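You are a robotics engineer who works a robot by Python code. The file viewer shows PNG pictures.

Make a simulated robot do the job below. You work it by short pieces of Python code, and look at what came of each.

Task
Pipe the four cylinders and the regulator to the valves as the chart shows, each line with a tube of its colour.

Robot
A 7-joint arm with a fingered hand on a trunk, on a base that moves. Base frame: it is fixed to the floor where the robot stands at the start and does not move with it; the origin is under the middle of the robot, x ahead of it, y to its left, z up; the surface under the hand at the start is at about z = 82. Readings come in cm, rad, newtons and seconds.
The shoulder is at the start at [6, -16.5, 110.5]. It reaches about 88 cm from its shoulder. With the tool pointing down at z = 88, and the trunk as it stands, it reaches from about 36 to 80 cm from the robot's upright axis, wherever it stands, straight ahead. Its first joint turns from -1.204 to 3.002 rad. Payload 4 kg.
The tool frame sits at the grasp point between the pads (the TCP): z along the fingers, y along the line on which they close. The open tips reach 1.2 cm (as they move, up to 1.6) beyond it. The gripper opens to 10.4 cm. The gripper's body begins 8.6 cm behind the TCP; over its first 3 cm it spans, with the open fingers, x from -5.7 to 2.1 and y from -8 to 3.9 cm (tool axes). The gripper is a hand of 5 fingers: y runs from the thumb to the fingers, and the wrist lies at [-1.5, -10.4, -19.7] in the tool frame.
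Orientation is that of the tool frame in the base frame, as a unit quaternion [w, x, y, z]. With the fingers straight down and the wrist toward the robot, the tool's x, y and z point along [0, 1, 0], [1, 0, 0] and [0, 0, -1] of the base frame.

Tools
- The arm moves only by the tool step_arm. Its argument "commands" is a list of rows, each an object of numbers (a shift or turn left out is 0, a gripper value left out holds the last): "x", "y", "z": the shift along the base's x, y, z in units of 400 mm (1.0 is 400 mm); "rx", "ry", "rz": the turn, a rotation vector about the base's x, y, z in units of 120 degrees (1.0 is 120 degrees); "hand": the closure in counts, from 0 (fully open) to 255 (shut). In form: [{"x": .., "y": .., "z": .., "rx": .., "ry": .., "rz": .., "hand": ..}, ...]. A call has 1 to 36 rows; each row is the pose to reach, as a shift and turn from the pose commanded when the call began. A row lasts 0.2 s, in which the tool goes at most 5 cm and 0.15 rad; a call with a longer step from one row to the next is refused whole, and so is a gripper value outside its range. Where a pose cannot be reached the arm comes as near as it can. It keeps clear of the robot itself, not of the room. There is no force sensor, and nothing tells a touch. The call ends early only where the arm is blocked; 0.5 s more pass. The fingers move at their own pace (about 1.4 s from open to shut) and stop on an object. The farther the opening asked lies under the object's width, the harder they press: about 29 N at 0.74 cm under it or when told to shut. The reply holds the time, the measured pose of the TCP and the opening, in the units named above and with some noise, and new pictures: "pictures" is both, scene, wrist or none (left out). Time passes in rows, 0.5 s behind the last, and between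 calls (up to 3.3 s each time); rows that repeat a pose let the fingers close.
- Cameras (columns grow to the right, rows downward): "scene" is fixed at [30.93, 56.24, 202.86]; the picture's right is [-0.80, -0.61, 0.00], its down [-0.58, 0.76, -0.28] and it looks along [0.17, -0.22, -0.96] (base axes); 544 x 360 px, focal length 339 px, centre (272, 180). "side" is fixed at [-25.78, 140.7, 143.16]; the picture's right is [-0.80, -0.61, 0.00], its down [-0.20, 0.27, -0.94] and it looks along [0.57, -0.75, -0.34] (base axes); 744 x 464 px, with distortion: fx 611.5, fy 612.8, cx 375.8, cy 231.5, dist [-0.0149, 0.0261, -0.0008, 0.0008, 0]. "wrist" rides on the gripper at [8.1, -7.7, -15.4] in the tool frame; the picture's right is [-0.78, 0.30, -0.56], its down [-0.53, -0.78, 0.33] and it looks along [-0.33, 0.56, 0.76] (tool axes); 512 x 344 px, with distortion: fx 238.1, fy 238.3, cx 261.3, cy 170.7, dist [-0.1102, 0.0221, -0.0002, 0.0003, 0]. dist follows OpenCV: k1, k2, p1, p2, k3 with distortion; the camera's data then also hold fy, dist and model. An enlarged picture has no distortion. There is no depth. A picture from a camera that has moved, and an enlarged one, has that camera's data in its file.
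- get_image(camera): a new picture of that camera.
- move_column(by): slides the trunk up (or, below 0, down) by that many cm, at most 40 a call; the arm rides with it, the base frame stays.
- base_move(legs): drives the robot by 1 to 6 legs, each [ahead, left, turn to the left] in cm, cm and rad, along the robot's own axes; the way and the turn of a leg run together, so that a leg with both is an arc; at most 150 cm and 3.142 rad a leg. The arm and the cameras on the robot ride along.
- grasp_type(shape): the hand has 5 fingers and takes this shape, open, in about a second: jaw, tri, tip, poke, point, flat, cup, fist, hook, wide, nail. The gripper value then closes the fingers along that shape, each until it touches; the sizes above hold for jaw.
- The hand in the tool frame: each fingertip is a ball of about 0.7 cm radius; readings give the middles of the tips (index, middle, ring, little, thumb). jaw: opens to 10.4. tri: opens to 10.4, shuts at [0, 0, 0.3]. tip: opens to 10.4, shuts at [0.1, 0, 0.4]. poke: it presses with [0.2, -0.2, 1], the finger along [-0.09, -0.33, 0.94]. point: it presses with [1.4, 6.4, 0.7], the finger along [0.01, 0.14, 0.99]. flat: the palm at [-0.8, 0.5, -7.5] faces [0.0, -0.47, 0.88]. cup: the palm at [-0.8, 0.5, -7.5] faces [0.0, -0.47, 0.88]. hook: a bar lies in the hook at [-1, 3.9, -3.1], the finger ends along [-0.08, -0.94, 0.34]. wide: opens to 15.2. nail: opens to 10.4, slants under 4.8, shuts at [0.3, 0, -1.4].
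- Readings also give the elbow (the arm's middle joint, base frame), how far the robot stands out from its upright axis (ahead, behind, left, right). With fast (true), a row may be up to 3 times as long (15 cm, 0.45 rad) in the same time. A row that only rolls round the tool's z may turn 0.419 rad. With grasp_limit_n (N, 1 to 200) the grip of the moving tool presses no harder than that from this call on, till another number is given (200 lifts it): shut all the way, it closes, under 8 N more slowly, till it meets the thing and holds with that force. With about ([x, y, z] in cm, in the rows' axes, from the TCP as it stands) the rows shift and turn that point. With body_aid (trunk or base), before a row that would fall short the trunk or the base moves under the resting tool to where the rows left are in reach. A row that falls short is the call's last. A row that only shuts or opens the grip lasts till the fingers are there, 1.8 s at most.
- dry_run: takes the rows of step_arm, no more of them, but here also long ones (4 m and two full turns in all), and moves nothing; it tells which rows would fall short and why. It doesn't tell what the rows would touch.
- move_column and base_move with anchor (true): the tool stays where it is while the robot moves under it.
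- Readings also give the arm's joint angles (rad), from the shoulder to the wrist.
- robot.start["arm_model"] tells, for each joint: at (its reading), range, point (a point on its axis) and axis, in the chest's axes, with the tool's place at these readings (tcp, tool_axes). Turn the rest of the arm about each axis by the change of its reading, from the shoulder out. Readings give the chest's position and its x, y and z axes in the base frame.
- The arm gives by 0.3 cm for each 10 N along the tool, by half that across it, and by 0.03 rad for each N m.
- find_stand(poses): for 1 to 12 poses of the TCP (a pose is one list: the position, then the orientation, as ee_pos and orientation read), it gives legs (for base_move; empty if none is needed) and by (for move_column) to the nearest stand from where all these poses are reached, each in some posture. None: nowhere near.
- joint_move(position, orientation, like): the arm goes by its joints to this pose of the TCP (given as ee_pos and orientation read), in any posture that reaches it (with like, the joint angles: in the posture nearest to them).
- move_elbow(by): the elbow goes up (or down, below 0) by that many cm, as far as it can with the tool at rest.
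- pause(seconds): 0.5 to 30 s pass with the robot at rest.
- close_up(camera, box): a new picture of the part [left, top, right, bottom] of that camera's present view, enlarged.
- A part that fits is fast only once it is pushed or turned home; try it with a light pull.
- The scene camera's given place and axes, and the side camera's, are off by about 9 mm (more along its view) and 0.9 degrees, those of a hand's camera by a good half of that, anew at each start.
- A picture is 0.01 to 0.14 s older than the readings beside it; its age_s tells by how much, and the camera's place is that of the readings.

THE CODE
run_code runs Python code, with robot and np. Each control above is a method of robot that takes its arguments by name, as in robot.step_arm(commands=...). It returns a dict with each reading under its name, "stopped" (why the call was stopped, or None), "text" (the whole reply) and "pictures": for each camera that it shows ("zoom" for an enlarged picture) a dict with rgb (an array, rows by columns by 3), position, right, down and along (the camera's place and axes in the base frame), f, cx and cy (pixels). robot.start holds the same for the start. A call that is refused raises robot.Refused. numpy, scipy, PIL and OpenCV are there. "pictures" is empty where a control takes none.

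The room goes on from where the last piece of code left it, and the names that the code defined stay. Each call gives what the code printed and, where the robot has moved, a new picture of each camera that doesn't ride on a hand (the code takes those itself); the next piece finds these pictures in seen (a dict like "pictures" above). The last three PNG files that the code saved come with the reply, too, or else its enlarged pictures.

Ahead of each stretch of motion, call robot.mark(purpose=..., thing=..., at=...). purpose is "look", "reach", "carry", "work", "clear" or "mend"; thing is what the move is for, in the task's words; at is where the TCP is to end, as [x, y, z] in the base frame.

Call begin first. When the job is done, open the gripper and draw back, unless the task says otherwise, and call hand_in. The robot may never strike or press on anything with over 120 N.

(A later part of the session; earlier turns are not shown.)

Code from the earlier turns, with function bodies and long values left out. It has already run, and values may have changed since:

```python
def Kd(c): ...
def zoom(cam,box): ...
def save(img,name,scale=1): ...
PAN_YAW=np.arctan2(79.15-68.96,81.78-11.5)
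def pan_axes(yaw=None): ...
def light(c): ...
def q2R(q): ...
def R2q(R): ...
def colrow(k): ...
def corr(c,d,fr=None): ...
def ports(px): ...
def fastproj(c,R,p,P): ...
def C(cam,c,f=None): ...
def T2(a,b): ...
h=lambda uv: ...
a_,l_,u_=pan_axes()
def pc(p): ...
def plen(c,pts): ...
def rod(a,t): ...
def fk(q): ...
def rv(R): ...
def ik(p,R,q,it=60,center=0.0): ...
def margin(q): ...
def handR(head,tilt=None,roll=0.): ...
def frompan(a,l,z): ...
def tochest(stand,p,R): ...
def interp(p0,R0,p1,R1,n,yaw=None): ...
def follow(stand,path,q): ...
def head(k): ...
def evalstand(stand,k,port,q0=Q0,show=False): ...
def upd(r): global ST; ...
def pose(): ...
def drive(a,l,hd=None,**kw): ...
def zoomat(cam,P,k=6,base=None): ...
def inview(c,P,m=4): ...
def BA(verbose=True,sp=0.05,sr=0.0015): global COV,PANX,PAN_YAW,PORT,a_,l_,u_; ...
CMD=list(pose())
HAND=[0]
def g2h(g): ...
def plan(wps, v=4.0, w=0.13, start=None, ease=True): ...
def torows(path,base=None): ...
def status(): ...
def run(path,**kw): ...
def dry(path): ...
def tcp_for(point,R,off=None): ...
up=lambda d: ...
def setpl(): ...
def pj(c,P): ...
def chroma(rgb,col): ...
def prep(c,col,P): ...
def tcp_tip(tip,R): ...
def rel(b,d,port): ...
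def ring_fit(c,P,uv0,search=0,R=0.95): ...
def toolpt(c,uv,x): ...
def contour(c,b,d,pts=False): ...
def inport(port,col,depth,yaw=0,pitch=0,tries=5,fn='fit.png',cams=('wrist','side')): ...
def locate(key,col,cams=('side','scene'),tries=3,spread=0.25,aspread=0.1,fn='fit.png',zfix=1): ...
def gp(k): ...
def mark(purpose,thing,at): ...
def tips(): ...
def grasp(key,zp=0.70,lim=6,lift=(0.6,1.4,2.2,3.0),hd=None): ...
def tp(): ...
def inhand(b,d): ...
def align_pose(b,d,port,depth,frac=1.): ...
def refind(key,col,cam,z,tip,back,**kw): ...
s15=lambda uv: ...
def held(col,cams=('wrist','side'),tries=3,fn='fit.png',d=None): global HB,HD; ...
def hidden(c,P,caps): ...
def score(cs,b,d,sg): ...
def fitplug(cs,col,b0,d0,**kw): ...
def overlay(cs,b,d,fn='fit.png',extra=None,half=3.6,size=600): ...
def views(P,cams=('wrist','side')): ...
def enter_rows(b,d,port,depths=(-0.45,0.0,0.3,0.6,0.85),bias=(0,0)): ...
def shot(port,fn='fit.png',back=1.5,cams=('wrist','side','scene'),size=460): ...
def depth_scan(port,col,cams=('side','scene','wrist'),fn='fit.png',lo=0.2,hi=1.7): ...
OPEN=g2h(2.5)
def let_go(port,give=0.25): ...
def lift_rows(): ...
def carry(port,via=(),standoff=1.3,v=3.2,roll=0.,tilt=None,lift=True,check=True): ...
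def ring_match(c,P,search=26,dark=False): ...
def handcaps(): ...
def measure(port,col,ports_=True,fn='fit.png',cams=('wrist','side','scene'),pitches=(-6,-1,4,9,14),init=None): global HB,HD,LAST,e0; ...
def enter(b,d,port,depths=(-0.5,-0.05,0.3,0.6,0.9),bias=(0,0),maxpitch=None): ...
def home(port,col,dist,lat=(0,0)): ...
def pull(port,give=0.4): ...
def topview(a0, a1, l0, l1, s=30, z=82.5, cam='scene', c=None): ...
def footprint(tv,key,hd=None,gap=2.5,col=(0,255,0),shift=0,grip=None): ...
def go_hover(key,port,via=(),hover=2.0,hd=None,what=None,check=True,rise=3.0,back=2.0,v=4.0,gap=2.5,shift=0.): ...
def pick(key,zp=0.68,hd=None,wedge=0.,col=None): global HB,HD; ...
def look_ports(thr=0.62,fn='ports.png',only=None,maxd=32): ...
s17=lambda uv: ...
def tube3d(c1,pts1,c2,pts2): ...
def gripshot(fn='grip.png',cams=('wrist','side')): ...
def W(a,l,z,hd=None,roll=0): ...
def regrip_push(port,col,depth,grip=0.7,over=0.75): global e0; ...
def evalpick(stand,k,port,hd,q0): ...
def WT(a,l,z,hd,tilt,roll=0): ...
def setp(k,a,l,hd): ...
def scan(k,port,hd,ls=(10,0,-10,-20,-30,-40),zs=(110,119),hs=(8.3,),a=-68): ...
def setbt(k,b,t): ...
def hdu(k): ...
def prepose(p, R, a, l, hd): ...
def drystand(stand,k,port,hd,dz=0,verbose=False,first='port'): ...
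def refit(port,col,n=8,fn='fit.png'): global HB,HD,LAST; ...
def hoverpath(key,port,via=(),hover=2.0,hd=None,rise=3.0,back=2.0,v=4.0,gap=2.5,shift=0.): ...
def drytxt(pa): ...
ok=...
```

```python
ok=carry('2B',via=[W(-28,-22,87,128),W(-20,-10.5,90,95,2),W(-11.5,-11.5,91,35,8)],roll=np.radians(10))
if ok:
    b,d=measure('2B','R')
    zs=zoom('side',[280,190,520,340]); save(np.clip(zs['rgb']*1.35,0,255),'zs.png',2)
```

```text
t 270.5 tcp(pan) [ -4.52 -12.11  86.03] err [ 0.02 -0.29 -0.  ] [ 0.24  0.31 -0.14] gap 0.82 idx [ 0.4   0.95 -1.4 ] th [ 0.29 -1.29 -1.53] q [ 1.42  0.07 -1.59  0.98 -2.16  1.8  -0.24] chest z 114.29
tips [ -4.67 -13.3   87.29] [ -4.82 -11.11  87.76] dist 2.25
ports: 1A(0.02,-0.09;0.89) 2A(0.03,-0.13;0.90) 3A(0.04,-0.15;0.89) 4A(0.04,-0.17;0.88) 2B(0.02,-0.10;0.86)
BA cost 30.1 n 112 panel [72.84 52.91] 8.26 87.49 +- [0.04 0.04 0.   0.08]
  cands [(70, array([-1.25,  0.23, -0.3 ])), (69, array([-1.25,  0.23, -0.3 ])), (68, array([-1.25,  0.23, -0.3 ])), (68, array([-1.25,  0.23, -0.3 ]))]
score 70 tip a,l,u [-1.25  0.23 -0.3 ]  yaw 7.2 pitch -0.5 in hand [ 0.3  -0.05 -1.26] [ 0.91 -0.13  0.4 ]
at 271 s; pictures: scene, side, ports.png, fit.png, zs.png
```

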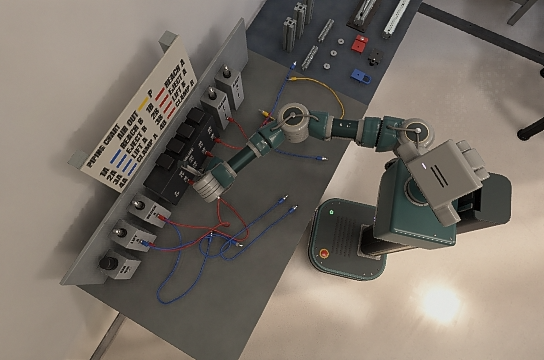

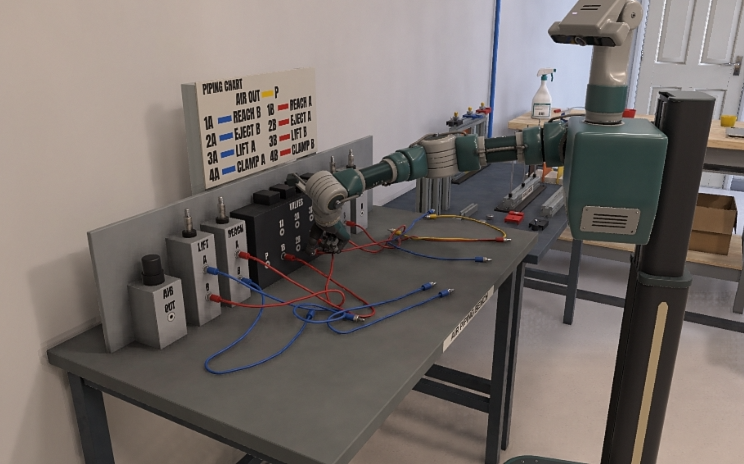

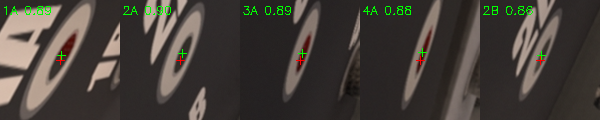

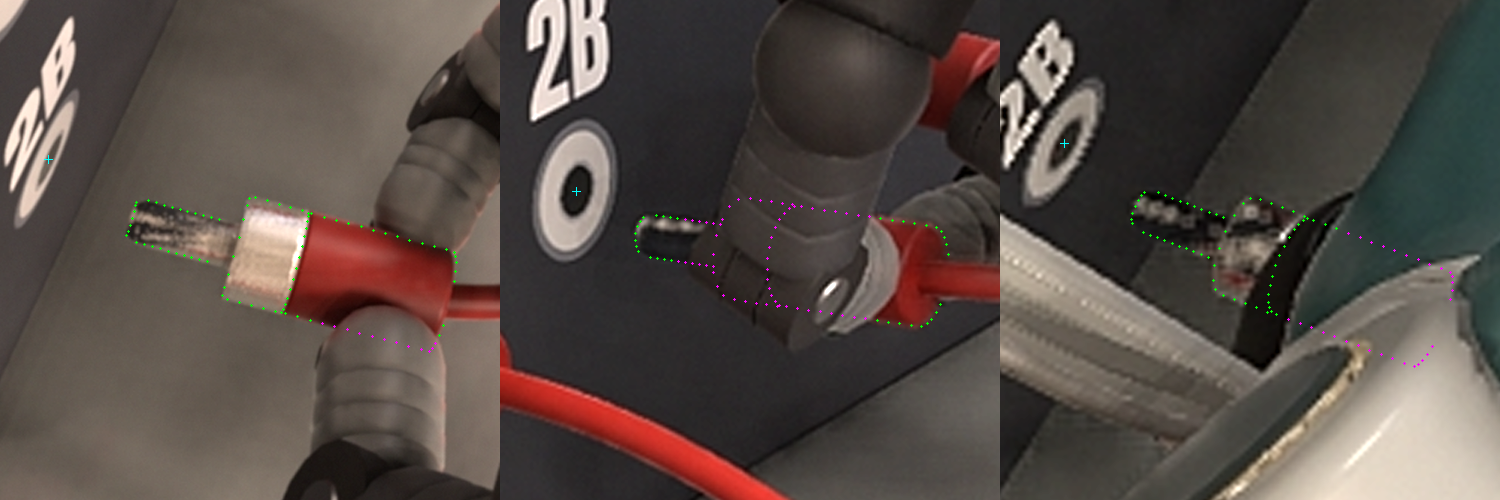

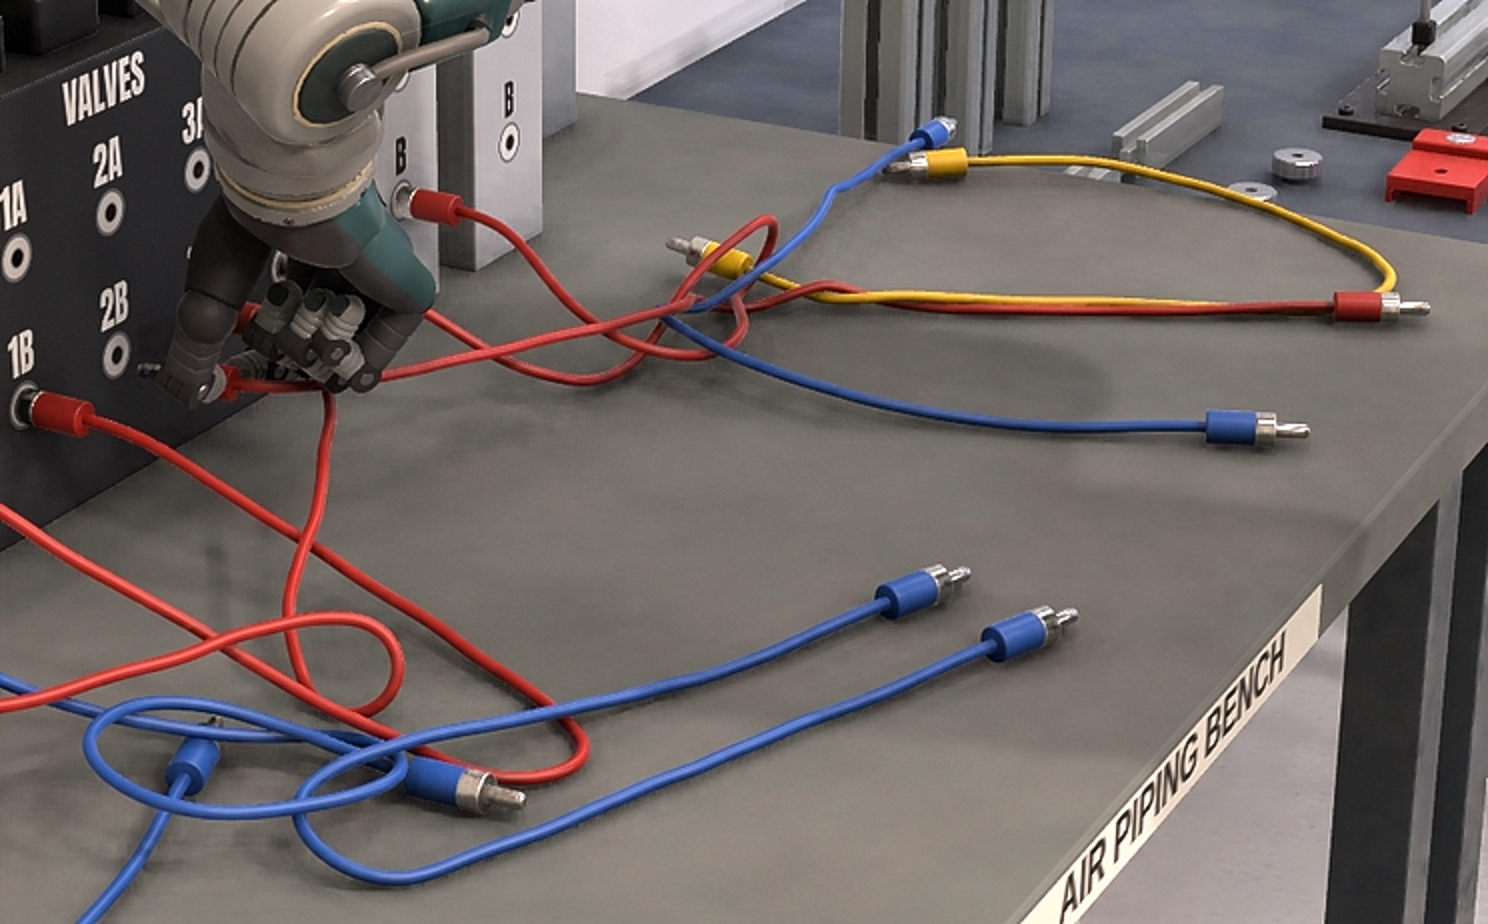

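```python
enter(b,d,'2B'); depth_scan('2B','R',lo=-0.3);
```

```text
t 272.0 tcp(pan) [ -2.57 -11.7   86.24] err [-0.21 -0.09 -0.07] [-0.23  0.29 -0.  ] gap 0.82 idx [ 0.66  1.1  -1.28] th [ 0.26 -1.27 -1.57] q [ 1.43 -0.06 -1.58  0.7  -2.15  1.78 -0.27] chest z 114.32
tips [ -2.6  -13.04  87.47] [ -2.79 -10.68  87.99] dist 2.42
give [-0.2   0.23 -0.07]
depth 2B side 0.84 (11) scene -0.06 (7) wrist 0.93 (27)
at 272 s; pictures: scene, side, fit.png
```

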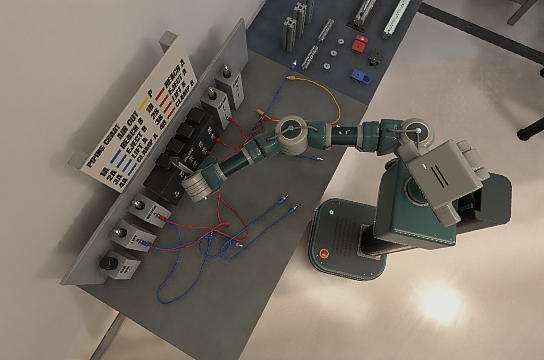

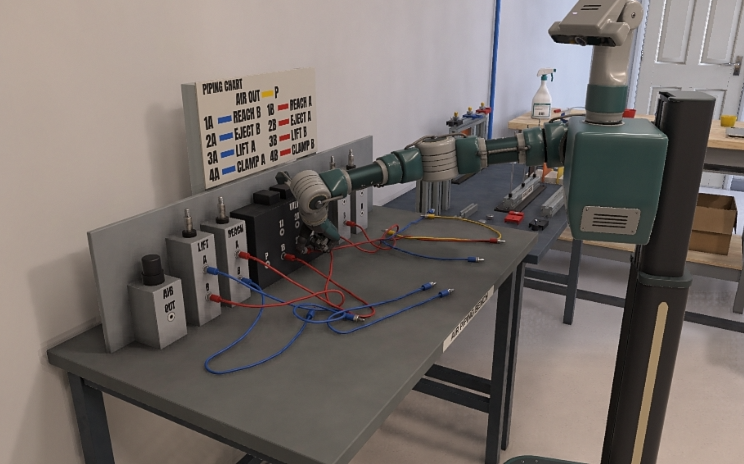

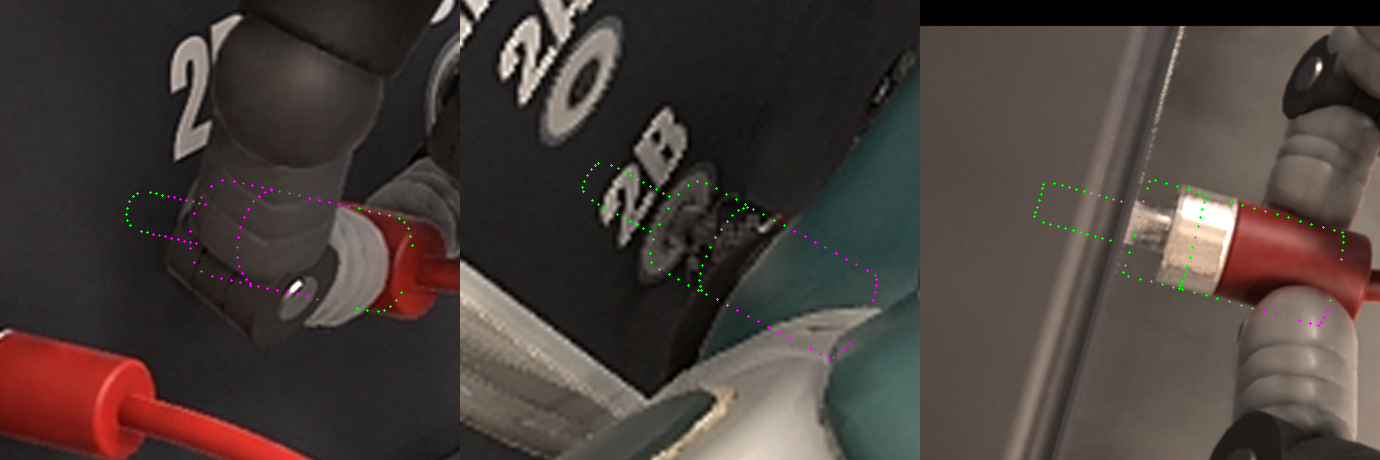

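```python
o,g=home('2B','R',1.15,(-0.05,0))
```

```text
t 274.8 tcp(pan) [ -1.47 -11.83  86.13] err [-0.25 -0.18 -0.18] [0.11 0.4  0.07] gap 0.78 idx [ 0.4   0.97 -1.38] th [ 0.11 -1.2  -1.58] q [ 1.43 -0.1  -1.59  0.59 -2.15  1.75 -0.33] chest z 114.31
tips [ -1.77 -13.01  87.37] [ -1.85 -10.86  87.82] dist 2.20
give [-0.25  0.15 -0.18]
depth 2B side 1.37 (10) scene 1.01 (4) wrist 1.37 (4)
at 275 s; pictures: scene, side, fit.png
```

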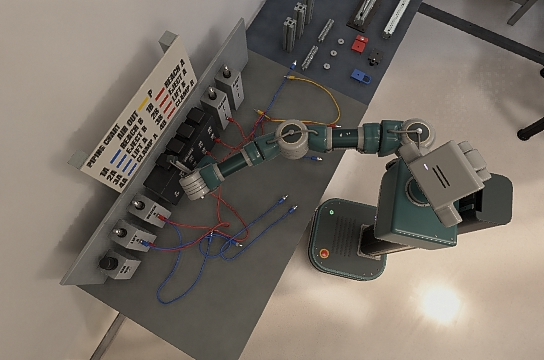

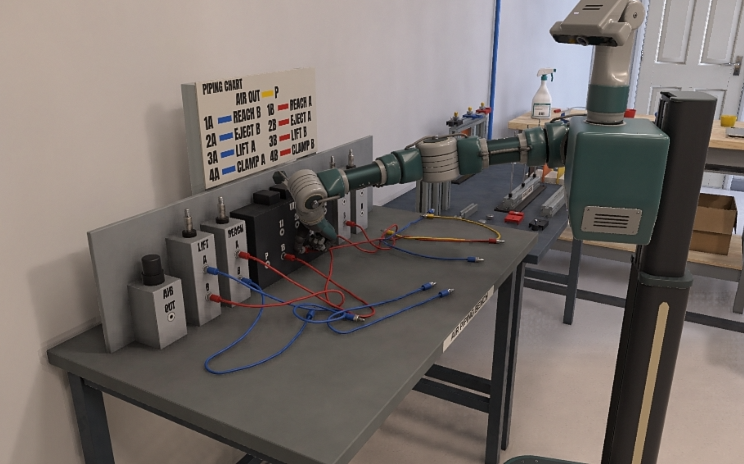

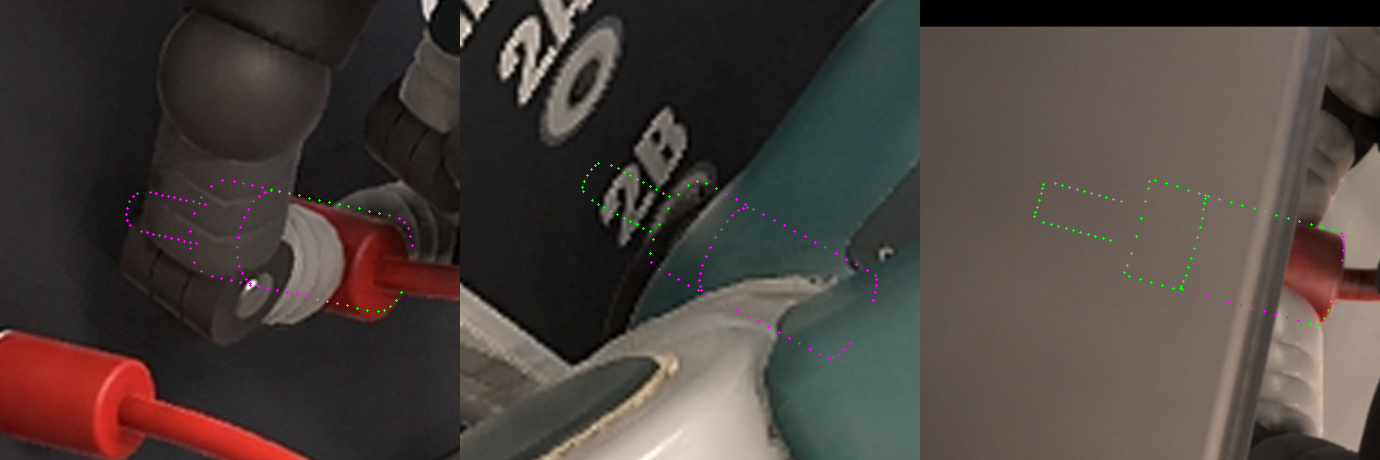

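```python
pull('2B',0.45); depth_scan('2B','R',cams=('side',),fn='d.png')
tv=topview(-48,2,-72,-10,s=18); save(tv[0],'tv.png')
zs=zoom('side',[325,195,449,273]); save(np.clip(zs['rgb']*1.35,0,255),'zs.png',2)
zt=zoomat('scene',frompan(-10,-42,85),k=7); save(np.clip(zt['rgb']*1.4,0,255),'zt.png',2)
```

```text
t 275.8 tcp(pan) [ -1.76 -12.05  86.17] err [ 0.34 -0.32 -0.14] [-0.1   0.3  -0.09] gap 0.64 idx [ 0.64  1.01 -1.28] th [ 0.15 -1.29 -1.49] q [ 1.43 -0.06 -1.59  0.68 -2.15  1.77 -0.28] chest z 114.31
give [ 0.31 -0.07 -0.14]
depth 2B side 1.37 (14)
at 276 s; pictures: scene, side, tv.png, zs.png, zt.png
```

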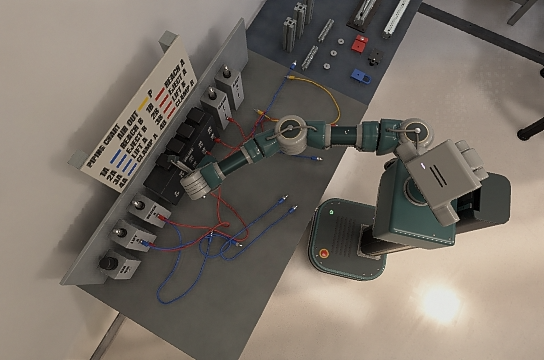

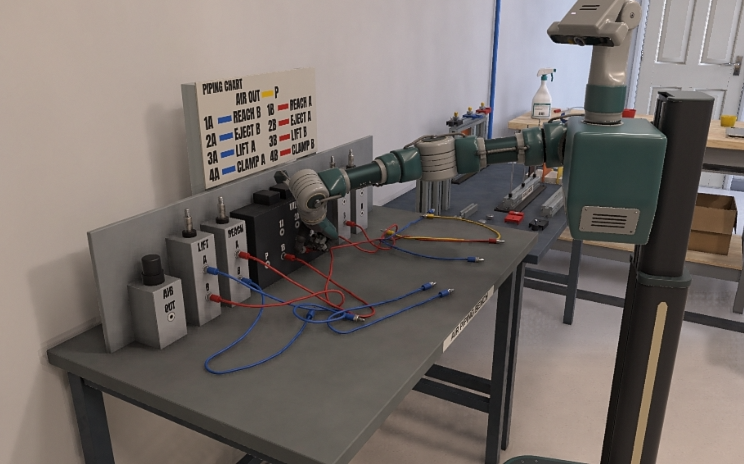

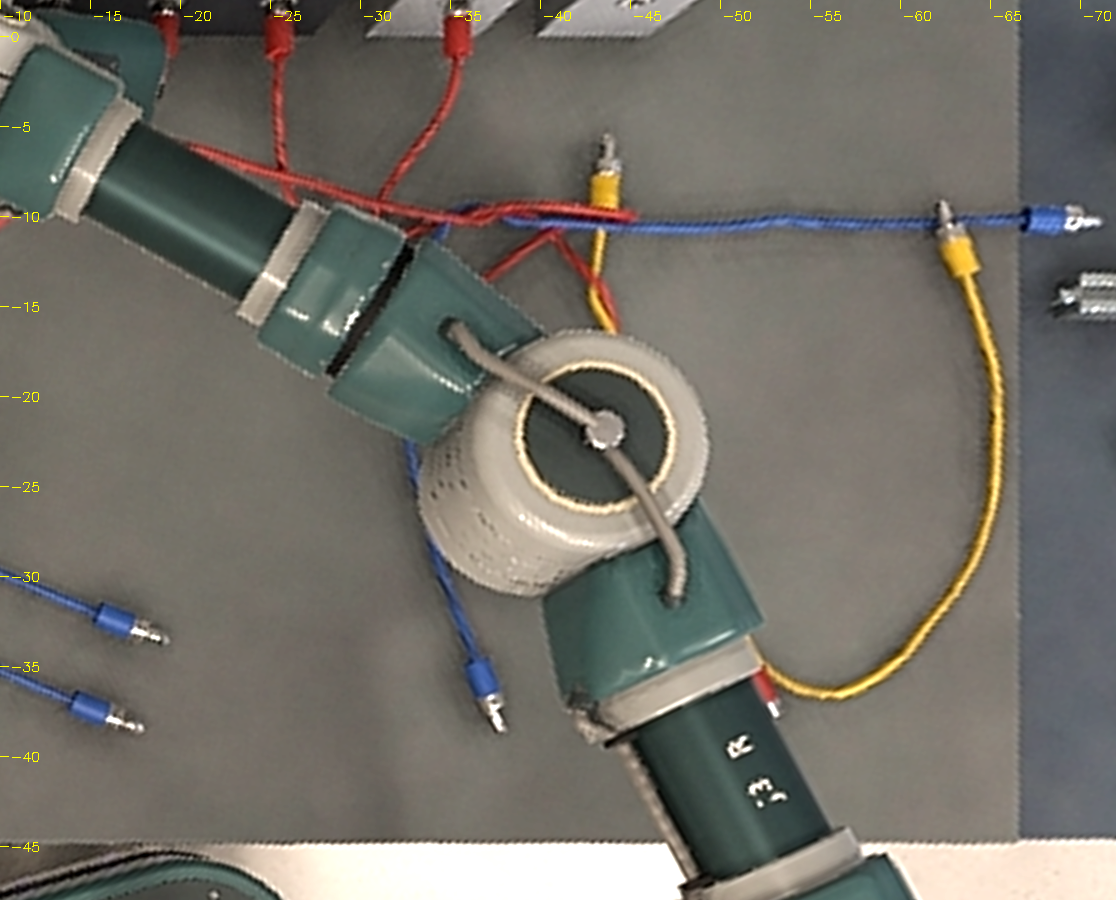

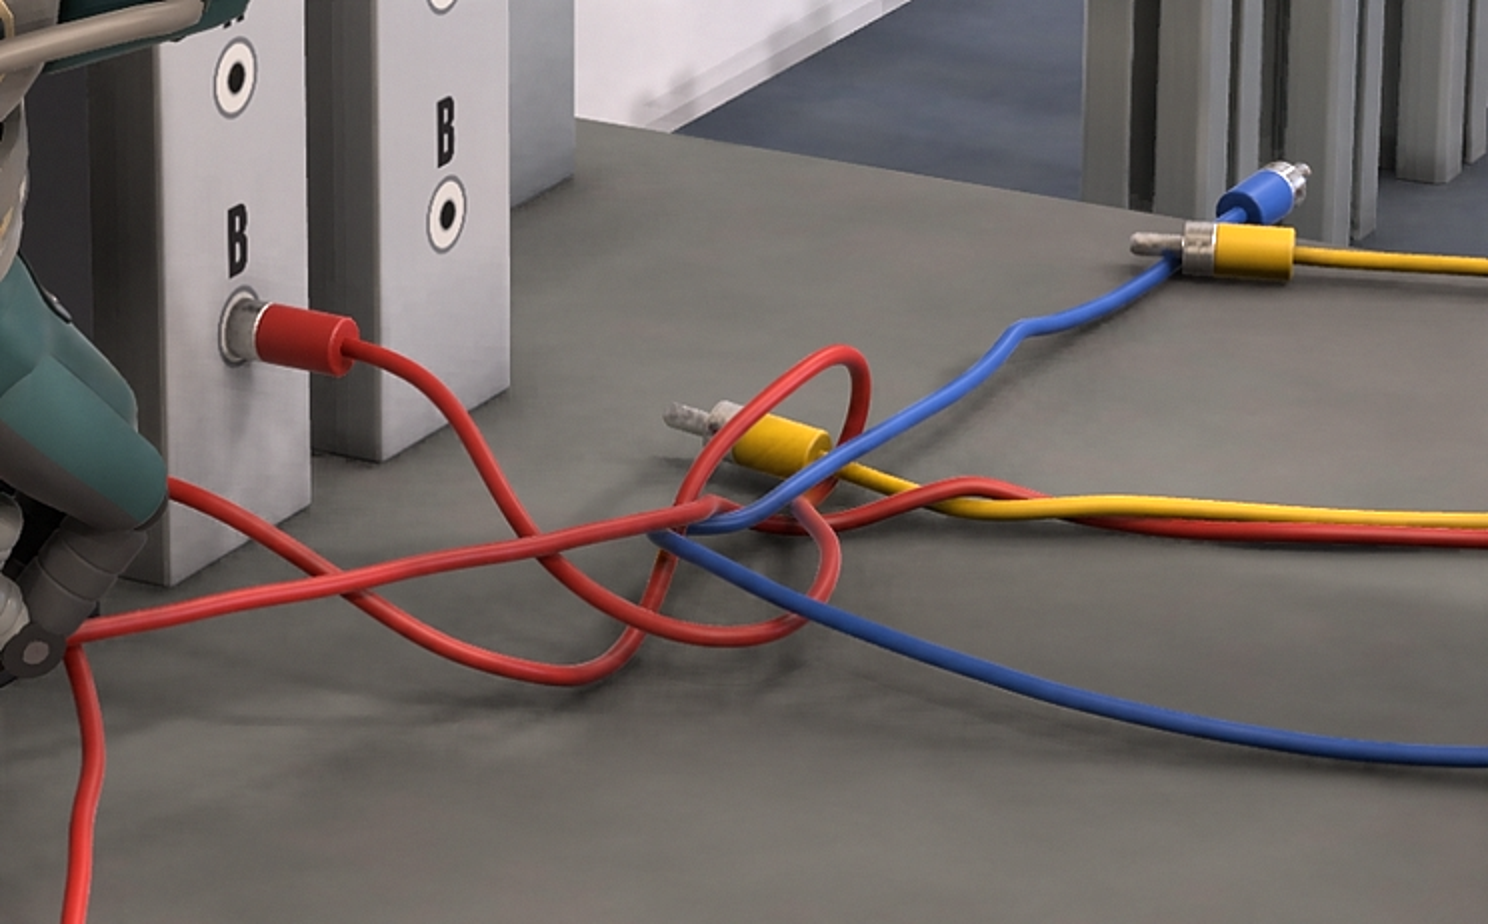

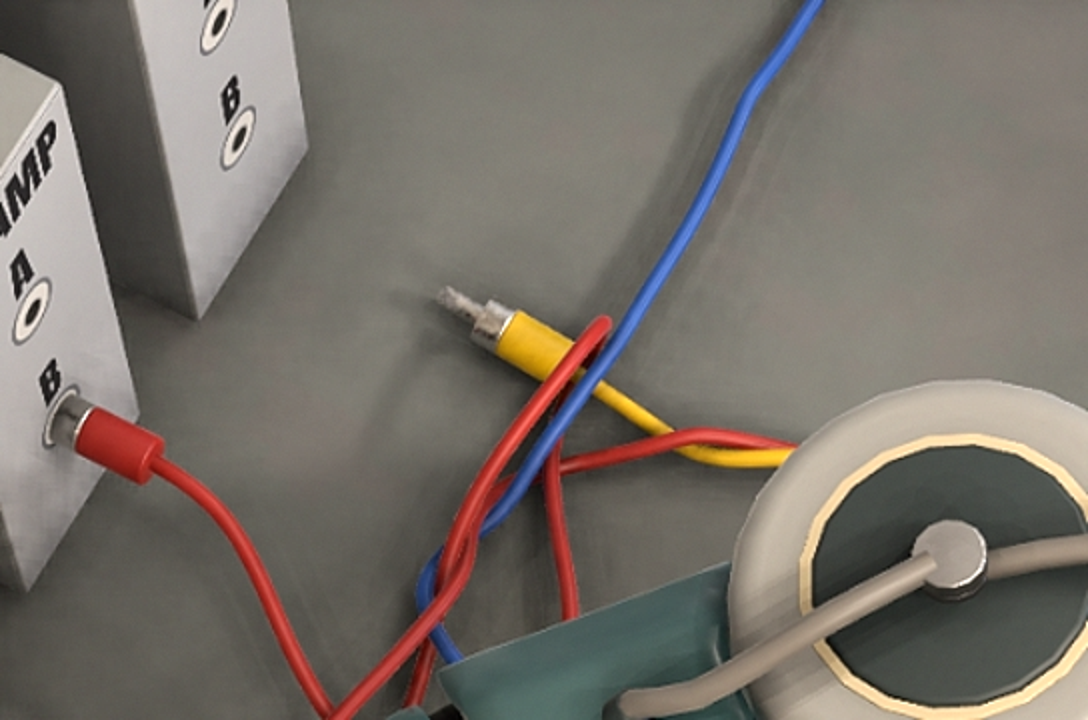

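```python
setbt('B1b',(-34.7,-36.4),(-38.7,-37.9)); locate('B1b','B',fn='f1.png')
setbt('B3a',(-32,-15.3),(-33.5,-19.3)); locate('B3a','B',fn='f2.png')
setbt('B3b',(-36.9,-13.9),(-38.5,-18)); locate('B3b','B',fn='f3.png')
setbt('B4b',(-17.3,8.7),(-15.9,4.8))
J3=[('B1b','2A'),('B3a','4A'),('B3b','CLAMPA'),('B2a','3A'),('B4b','1A')]
for dz in (0,6):
 for hh in (0,12):
  for a,l in ((-68,-10),(-68,2),(-68,14),(-73,2)):
    s_=(a,l,np.radians(hh))
    print(dz,hh,a,l,[(k,drystand(s_,k,p,head(k),dz=dz)) for k,p in J3])
```

```text
B1b score 107 back [-34.82 -36.3   82.7 ] head -152.7 pitch 0.0
B3a score 100 back [-32.18 -15.33  82.7 ] head -103.5 pitch 0.0
B3b score 101 back [-37.05 -13.93  82.7 ] head -104.0 pitch 0.0
0 0 -68 -10 [('B1b', 'ok'), ('B3a', 'ok'), ('B3b', 'ok'), ('B2a', '3:j2, 6'), ('B4b', '2:j2')]
0 0 -68 2 [('B1b', 'ok'), ('B3a', 'ok'), ('B3b', 'ok'), ('B2a', 'ok'), ('B4b', '6:j2, 6')]
0 0 -68 14 [('B1b', 'ok'), ('B3a', 'ok'), ('B3b', 'ok'), ('B2a', 'ok'), ('B4b', 'ok')]
0 0 -73 2 [('B1b', 'ok'), ('B3a', 'ok'), ('B3b', 'ok'), ('B2a', '3:j6'), ('B4b', '4:j2, 6')]
0 12 -68 -10 [('B1b', 'ok'), ('B3a', 'ok'), ('B3b', 'ok'), ('B2a', 'ok'), ('B4b', '5:j2, 6')]
0 12 -68 2 [('B1b', 'ok'), ('B3a', 'ok'), ('B3b', 'ok'), ('B2a', 'ok'), ('B4b', 'ok')]
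0 12 -68 14 [('B1b', 'ok'), ('B3a', 'ok'), ('B3b', 'ok'), ('B2a', 'ok'), ('B4b', 'ok')]
0 12 -73 2 [('B1b', 'ok'), ('B3a', 'ok'), ('B3b', 'ok'), ('B2a', 'ok'), ('B4b', '7:j2, 6')]
6 0 -68 -10 [('B1b', 'ok'), ('B3a', 'ok'), ('B3b', 'ok'), ('B2a', '3:j2, 6'), ('B4b', '2:j2')]
6 0 -68 2 [('B1b', 'ok'), ('B3a', 'ok'), ('B3b', 'ok'), ('B2a', 'ok'), ('B4b', '6:j2, 6')]
6 0 -68 14 [('B1b', 'ok'), ('B3a', 'ok'), ('B3b', 'ok'), ('B2a', 'ok'), ('B4b', 'ok')]
6 0 -73 2 [('B1b', 'ok'), ('B3a', 'ok'), ('B3b', 'ok'), ('B2a', '3:j2, 4'), ('B4b', '4:j2')]
6 12 -68 -10 [('B1b', 'ok'), ('B3a', 'ok'), ('B3b', 'ok'), ('B2a', 'ok'), ('B4b', '5:j2, 6')]
6 12 -68 2 [('B1b', 'ok'), ('B3a', 'ok'), ('B3b', 'ok'), ('B2a', 'ok'), ('B4b', 'ok')]
6 12 -68 14 [('B1b', 'ok'), ('B3a', 'ok'), ('B3b', 'ok'), ('B2a', 'ok'), ('B4b', 'ok')]
6 12 -73 2 [('B1b', 'ok'), ('B3a', 'ok'), ('B3b', 'ok'), ('B2a', 'ok'), ('B4b', '6:j6')]
at 276 s; pictures: scene, side, f1.png, f2.png, f3.png
```

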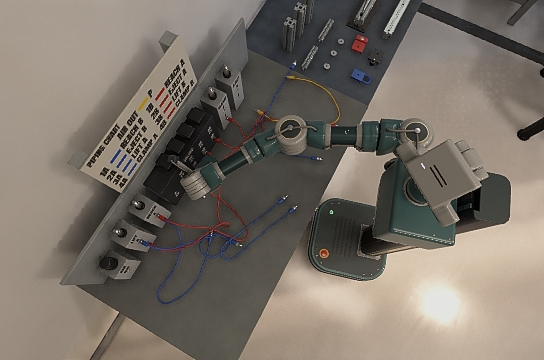

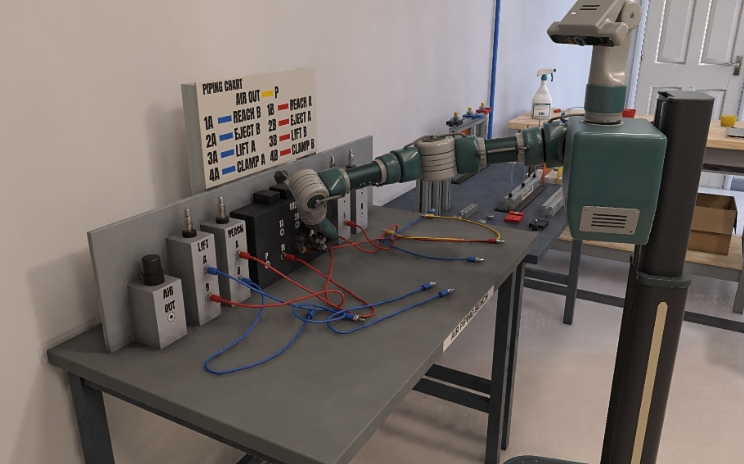

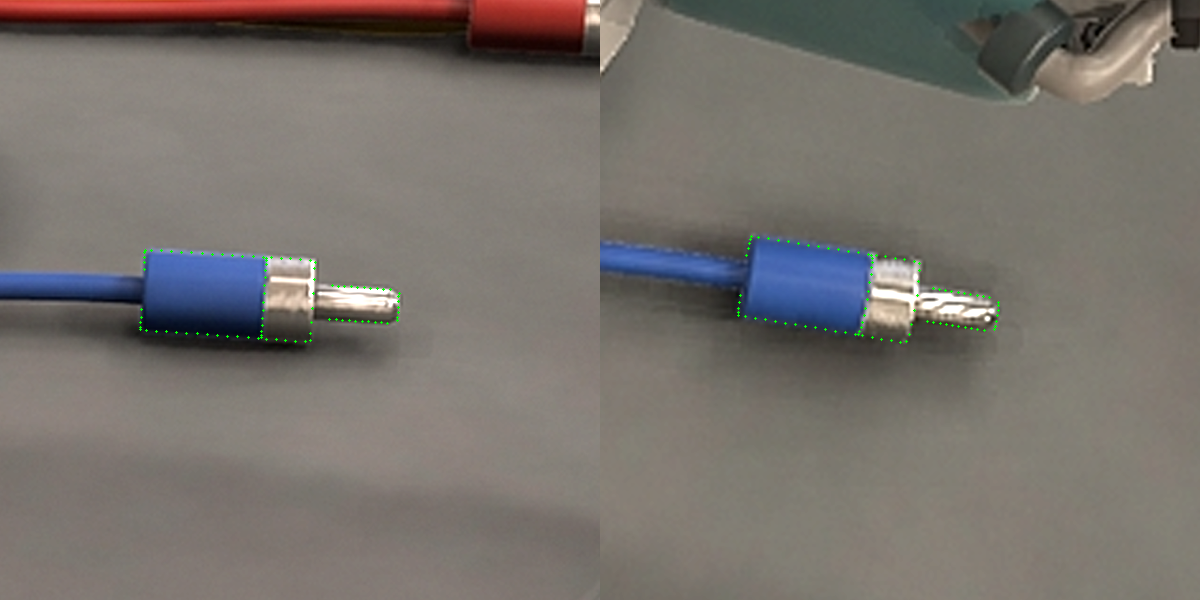

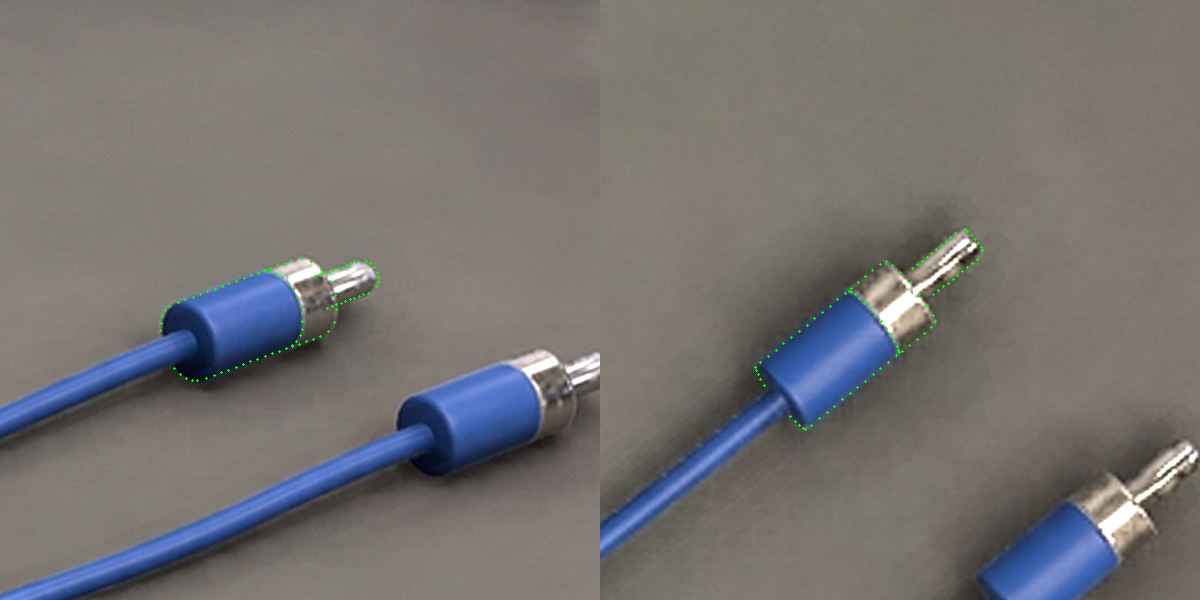

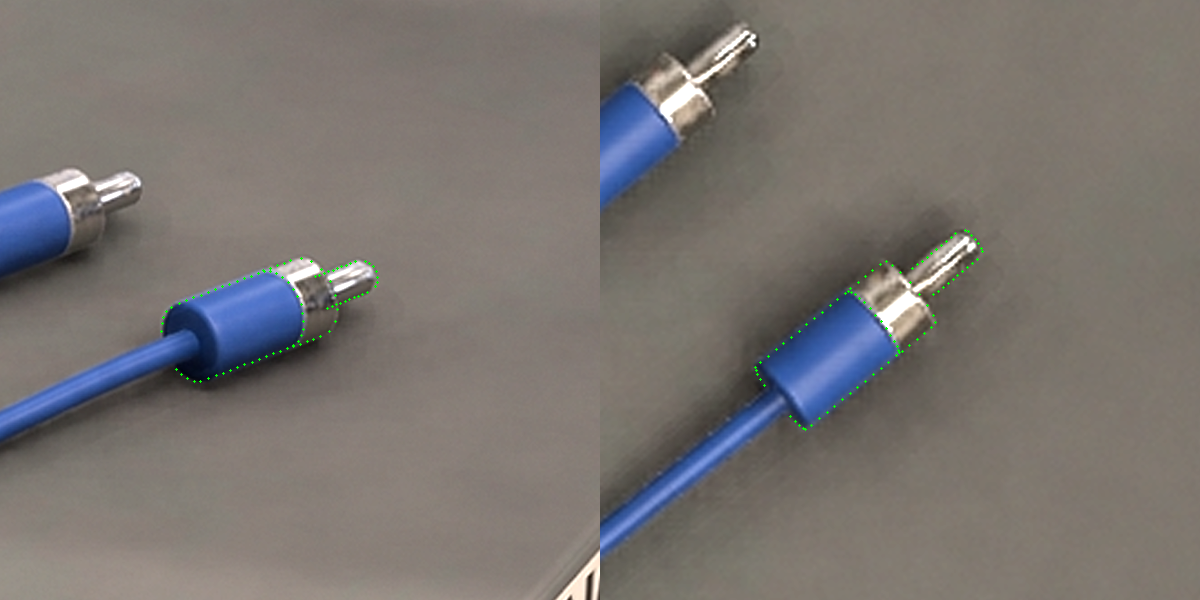

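```python
pa=hoverpath('B1b','2B',via=[W(-13,-16,93,-10,5),W(-26,-28,92,-90,0)],rise=3.5)
print(drytxt(pa))
stand=(-68,6,np.radians(12))
print([(k,drystand(stand,k,p,head(k))) for k,p in J3])
```

```text
ok
[('B1b', 'ok'), ('B3a', 'ok'), ('B3b', 'ok'), ('B2a', 'ok'), ('B4b', 'ok')]
at 276 s; pictures: scene, side
```

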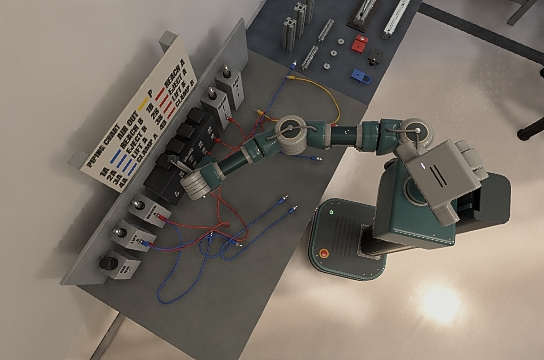

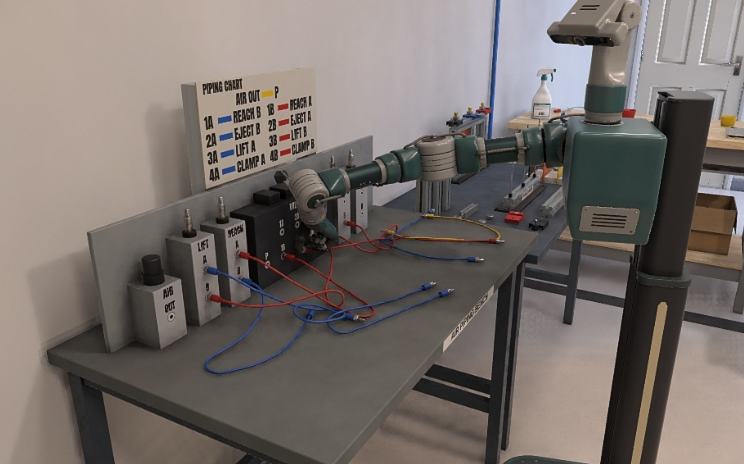

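```python
GRIP=0.75
ok=go_hover('B1b','2B',via=[W(-13,-16,93,-10,5),W(-26,-28,92,-90,0)],rise=3.5,gap=2.4,what='blue tube, first plug')
if ok:
    locate('B1b','B',cams=('wrist','side')); depth_scan('2B','R',cams=('side','scene'),fn='d.png')
```

```text
t 282.6 tcp(pan) [-35.68 -36.48  83.13] err [ 0.18  0.1  -0.12] [ 0.06 -0.29 -0.09] gap 2.47 idx [ 0.22  2.   -1.46] th [ 0.24 -2.04 -1.49] q [ 1.69  1.21 -2.14  2.06 -0.94  1.02  2.12] chest z 113.96
B1b score 93 back [-34.85 -36.24  82.7 ] head -151.9 pitch 0.0
depth 2B side 1.34 (40) scene 1.34 (41)
at 283 s; pictures: scene, side, fit.png, d.png
```

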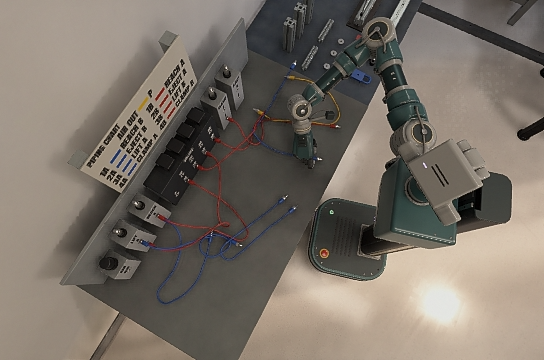

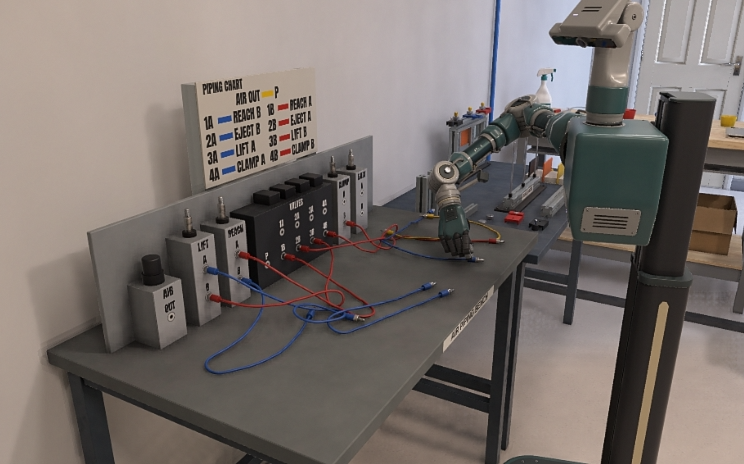

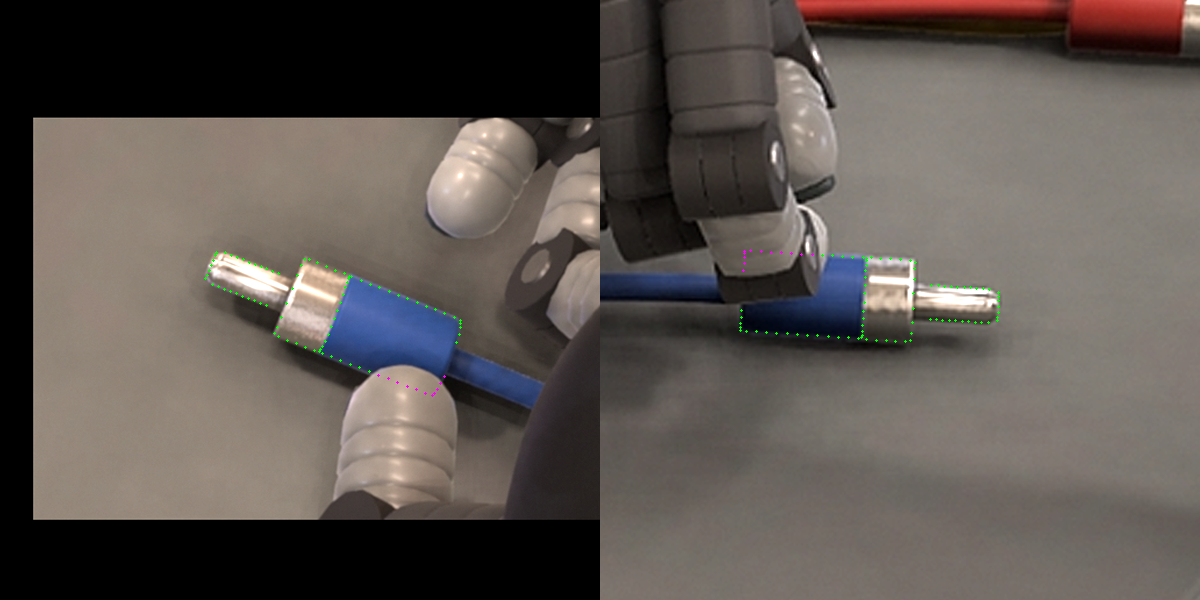

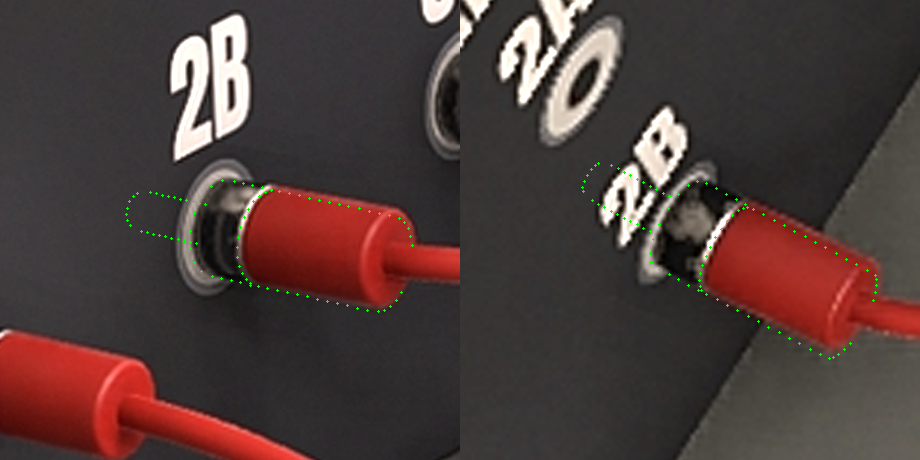

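```python
dist=pick('B1b',col='B')
```

```text
t 284.8 tcp(pan) [-35.99 -36.71  81.34] err [-0.06 -0.21  0.11] [-0.18  0.18 -0.2 ] gap 1.03 idx [ 0.3   1.07 -1.42] th [ 0.32 -1.33 -1.58] q [ 1.65  1.19 -2.15  2.04 -0.95  0.99  2.09] chest z 113.96
tips [-36.11 -35.61  82.77] [-35.26 -37.86  82.93] dist 2.41
at 285 s; pictures: scene, side, grip.png
```

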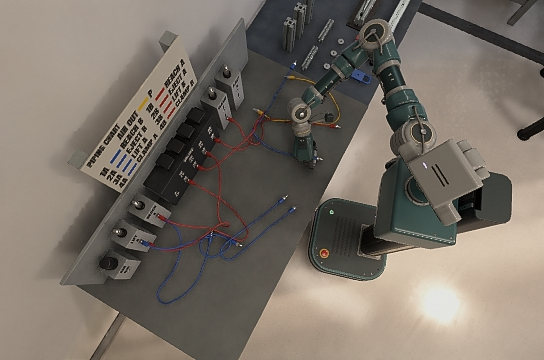

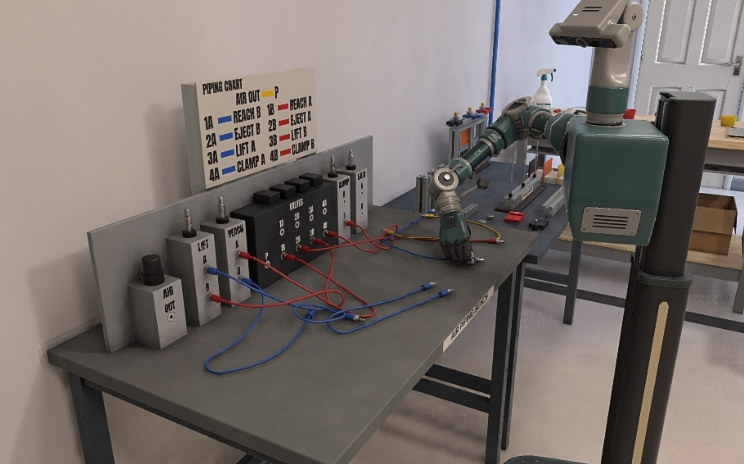

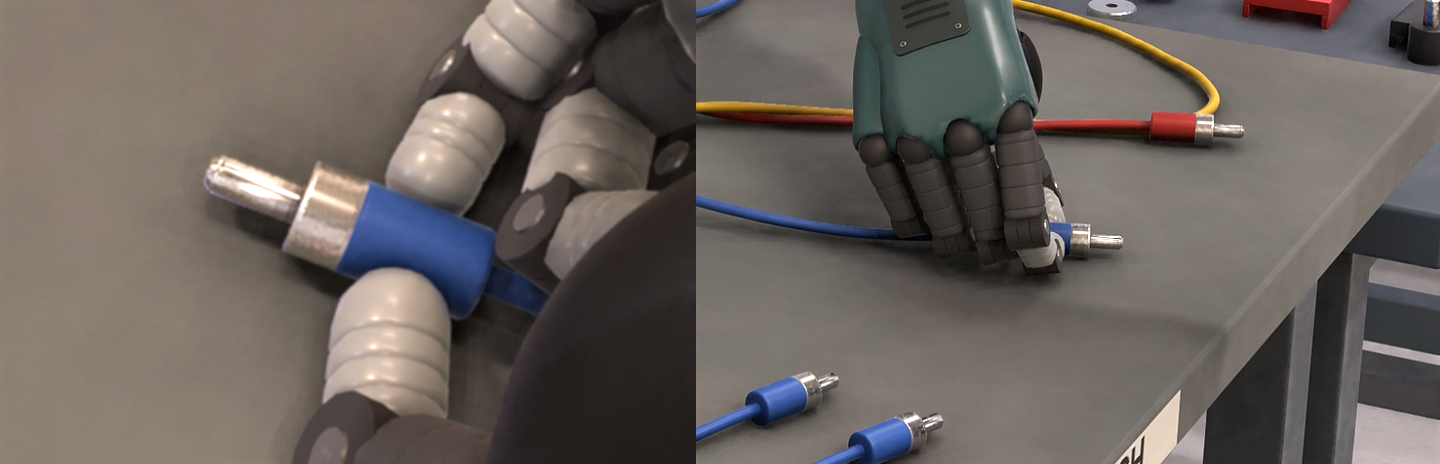

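```python
pt_,Rt_=W(-21,-15,96.5,-12); pp,Rp=prepose(pt_,Rt_,*stand); print(pc(pp))
pa=lift_rows(); pa+=plan([W(-30,-41,91,-90),(pp,Rp)],v=3.2,start=pa[-1][:2]); t=drytxt(pa); print(t)
if t=='ok':
    mark('carry','blue tube to port 2A',tcp_tip(PORT['2A']+1.4*a_,handR(PAN_YAW)))
    run(pa,grasp_limit_n=15); tips()
    r=drive(*stand); CMD[:]=pose(); status(); tips()
    zs=zoom('side',[270,170,480,301]); save(np.clip(zs['rgb']*1.35,0,255),'zs.png',2)
```

```text
[-19.33 -39.29  95.05]
ok
t 290.1 tcp(pan) [-19.3  -39.61  95.06] err [ 0.08 -0.31  0.01] [-0.02  0.1  -0.01] gap 0.84 idx [ 0.34  1.   -1.34] th [ 0.3  -1.38 -1.46] q [ 2.05  0.73 -2.18  2.11 -1.66  1.86  0.23] chest z 114.05
tips [-19.62 -40.57  96.43] [-19.37 -38.2   96.53] dist 2.38
leg [ 7.86 33.7  -0.21] now [-67.8    6.41] 12.1
t 293.0 tcp(pan) [-20.66 -14.81  95.07] err [0. 0. 0.] [0. 0. 0.] gap 0.04 idx [ 0.4   0.49 -1.29] th [ 0.35 -0.66 -1.38] q [ 2.05  0.73 -2.18  2.11 -1.66  1.86  0.23] chest z 113.93
tips [-20.93 -15.24  96.42] [-20.61 -14.13  96.48] dist 1.15
at 293 s; pictures: scene, side, zs.png
```

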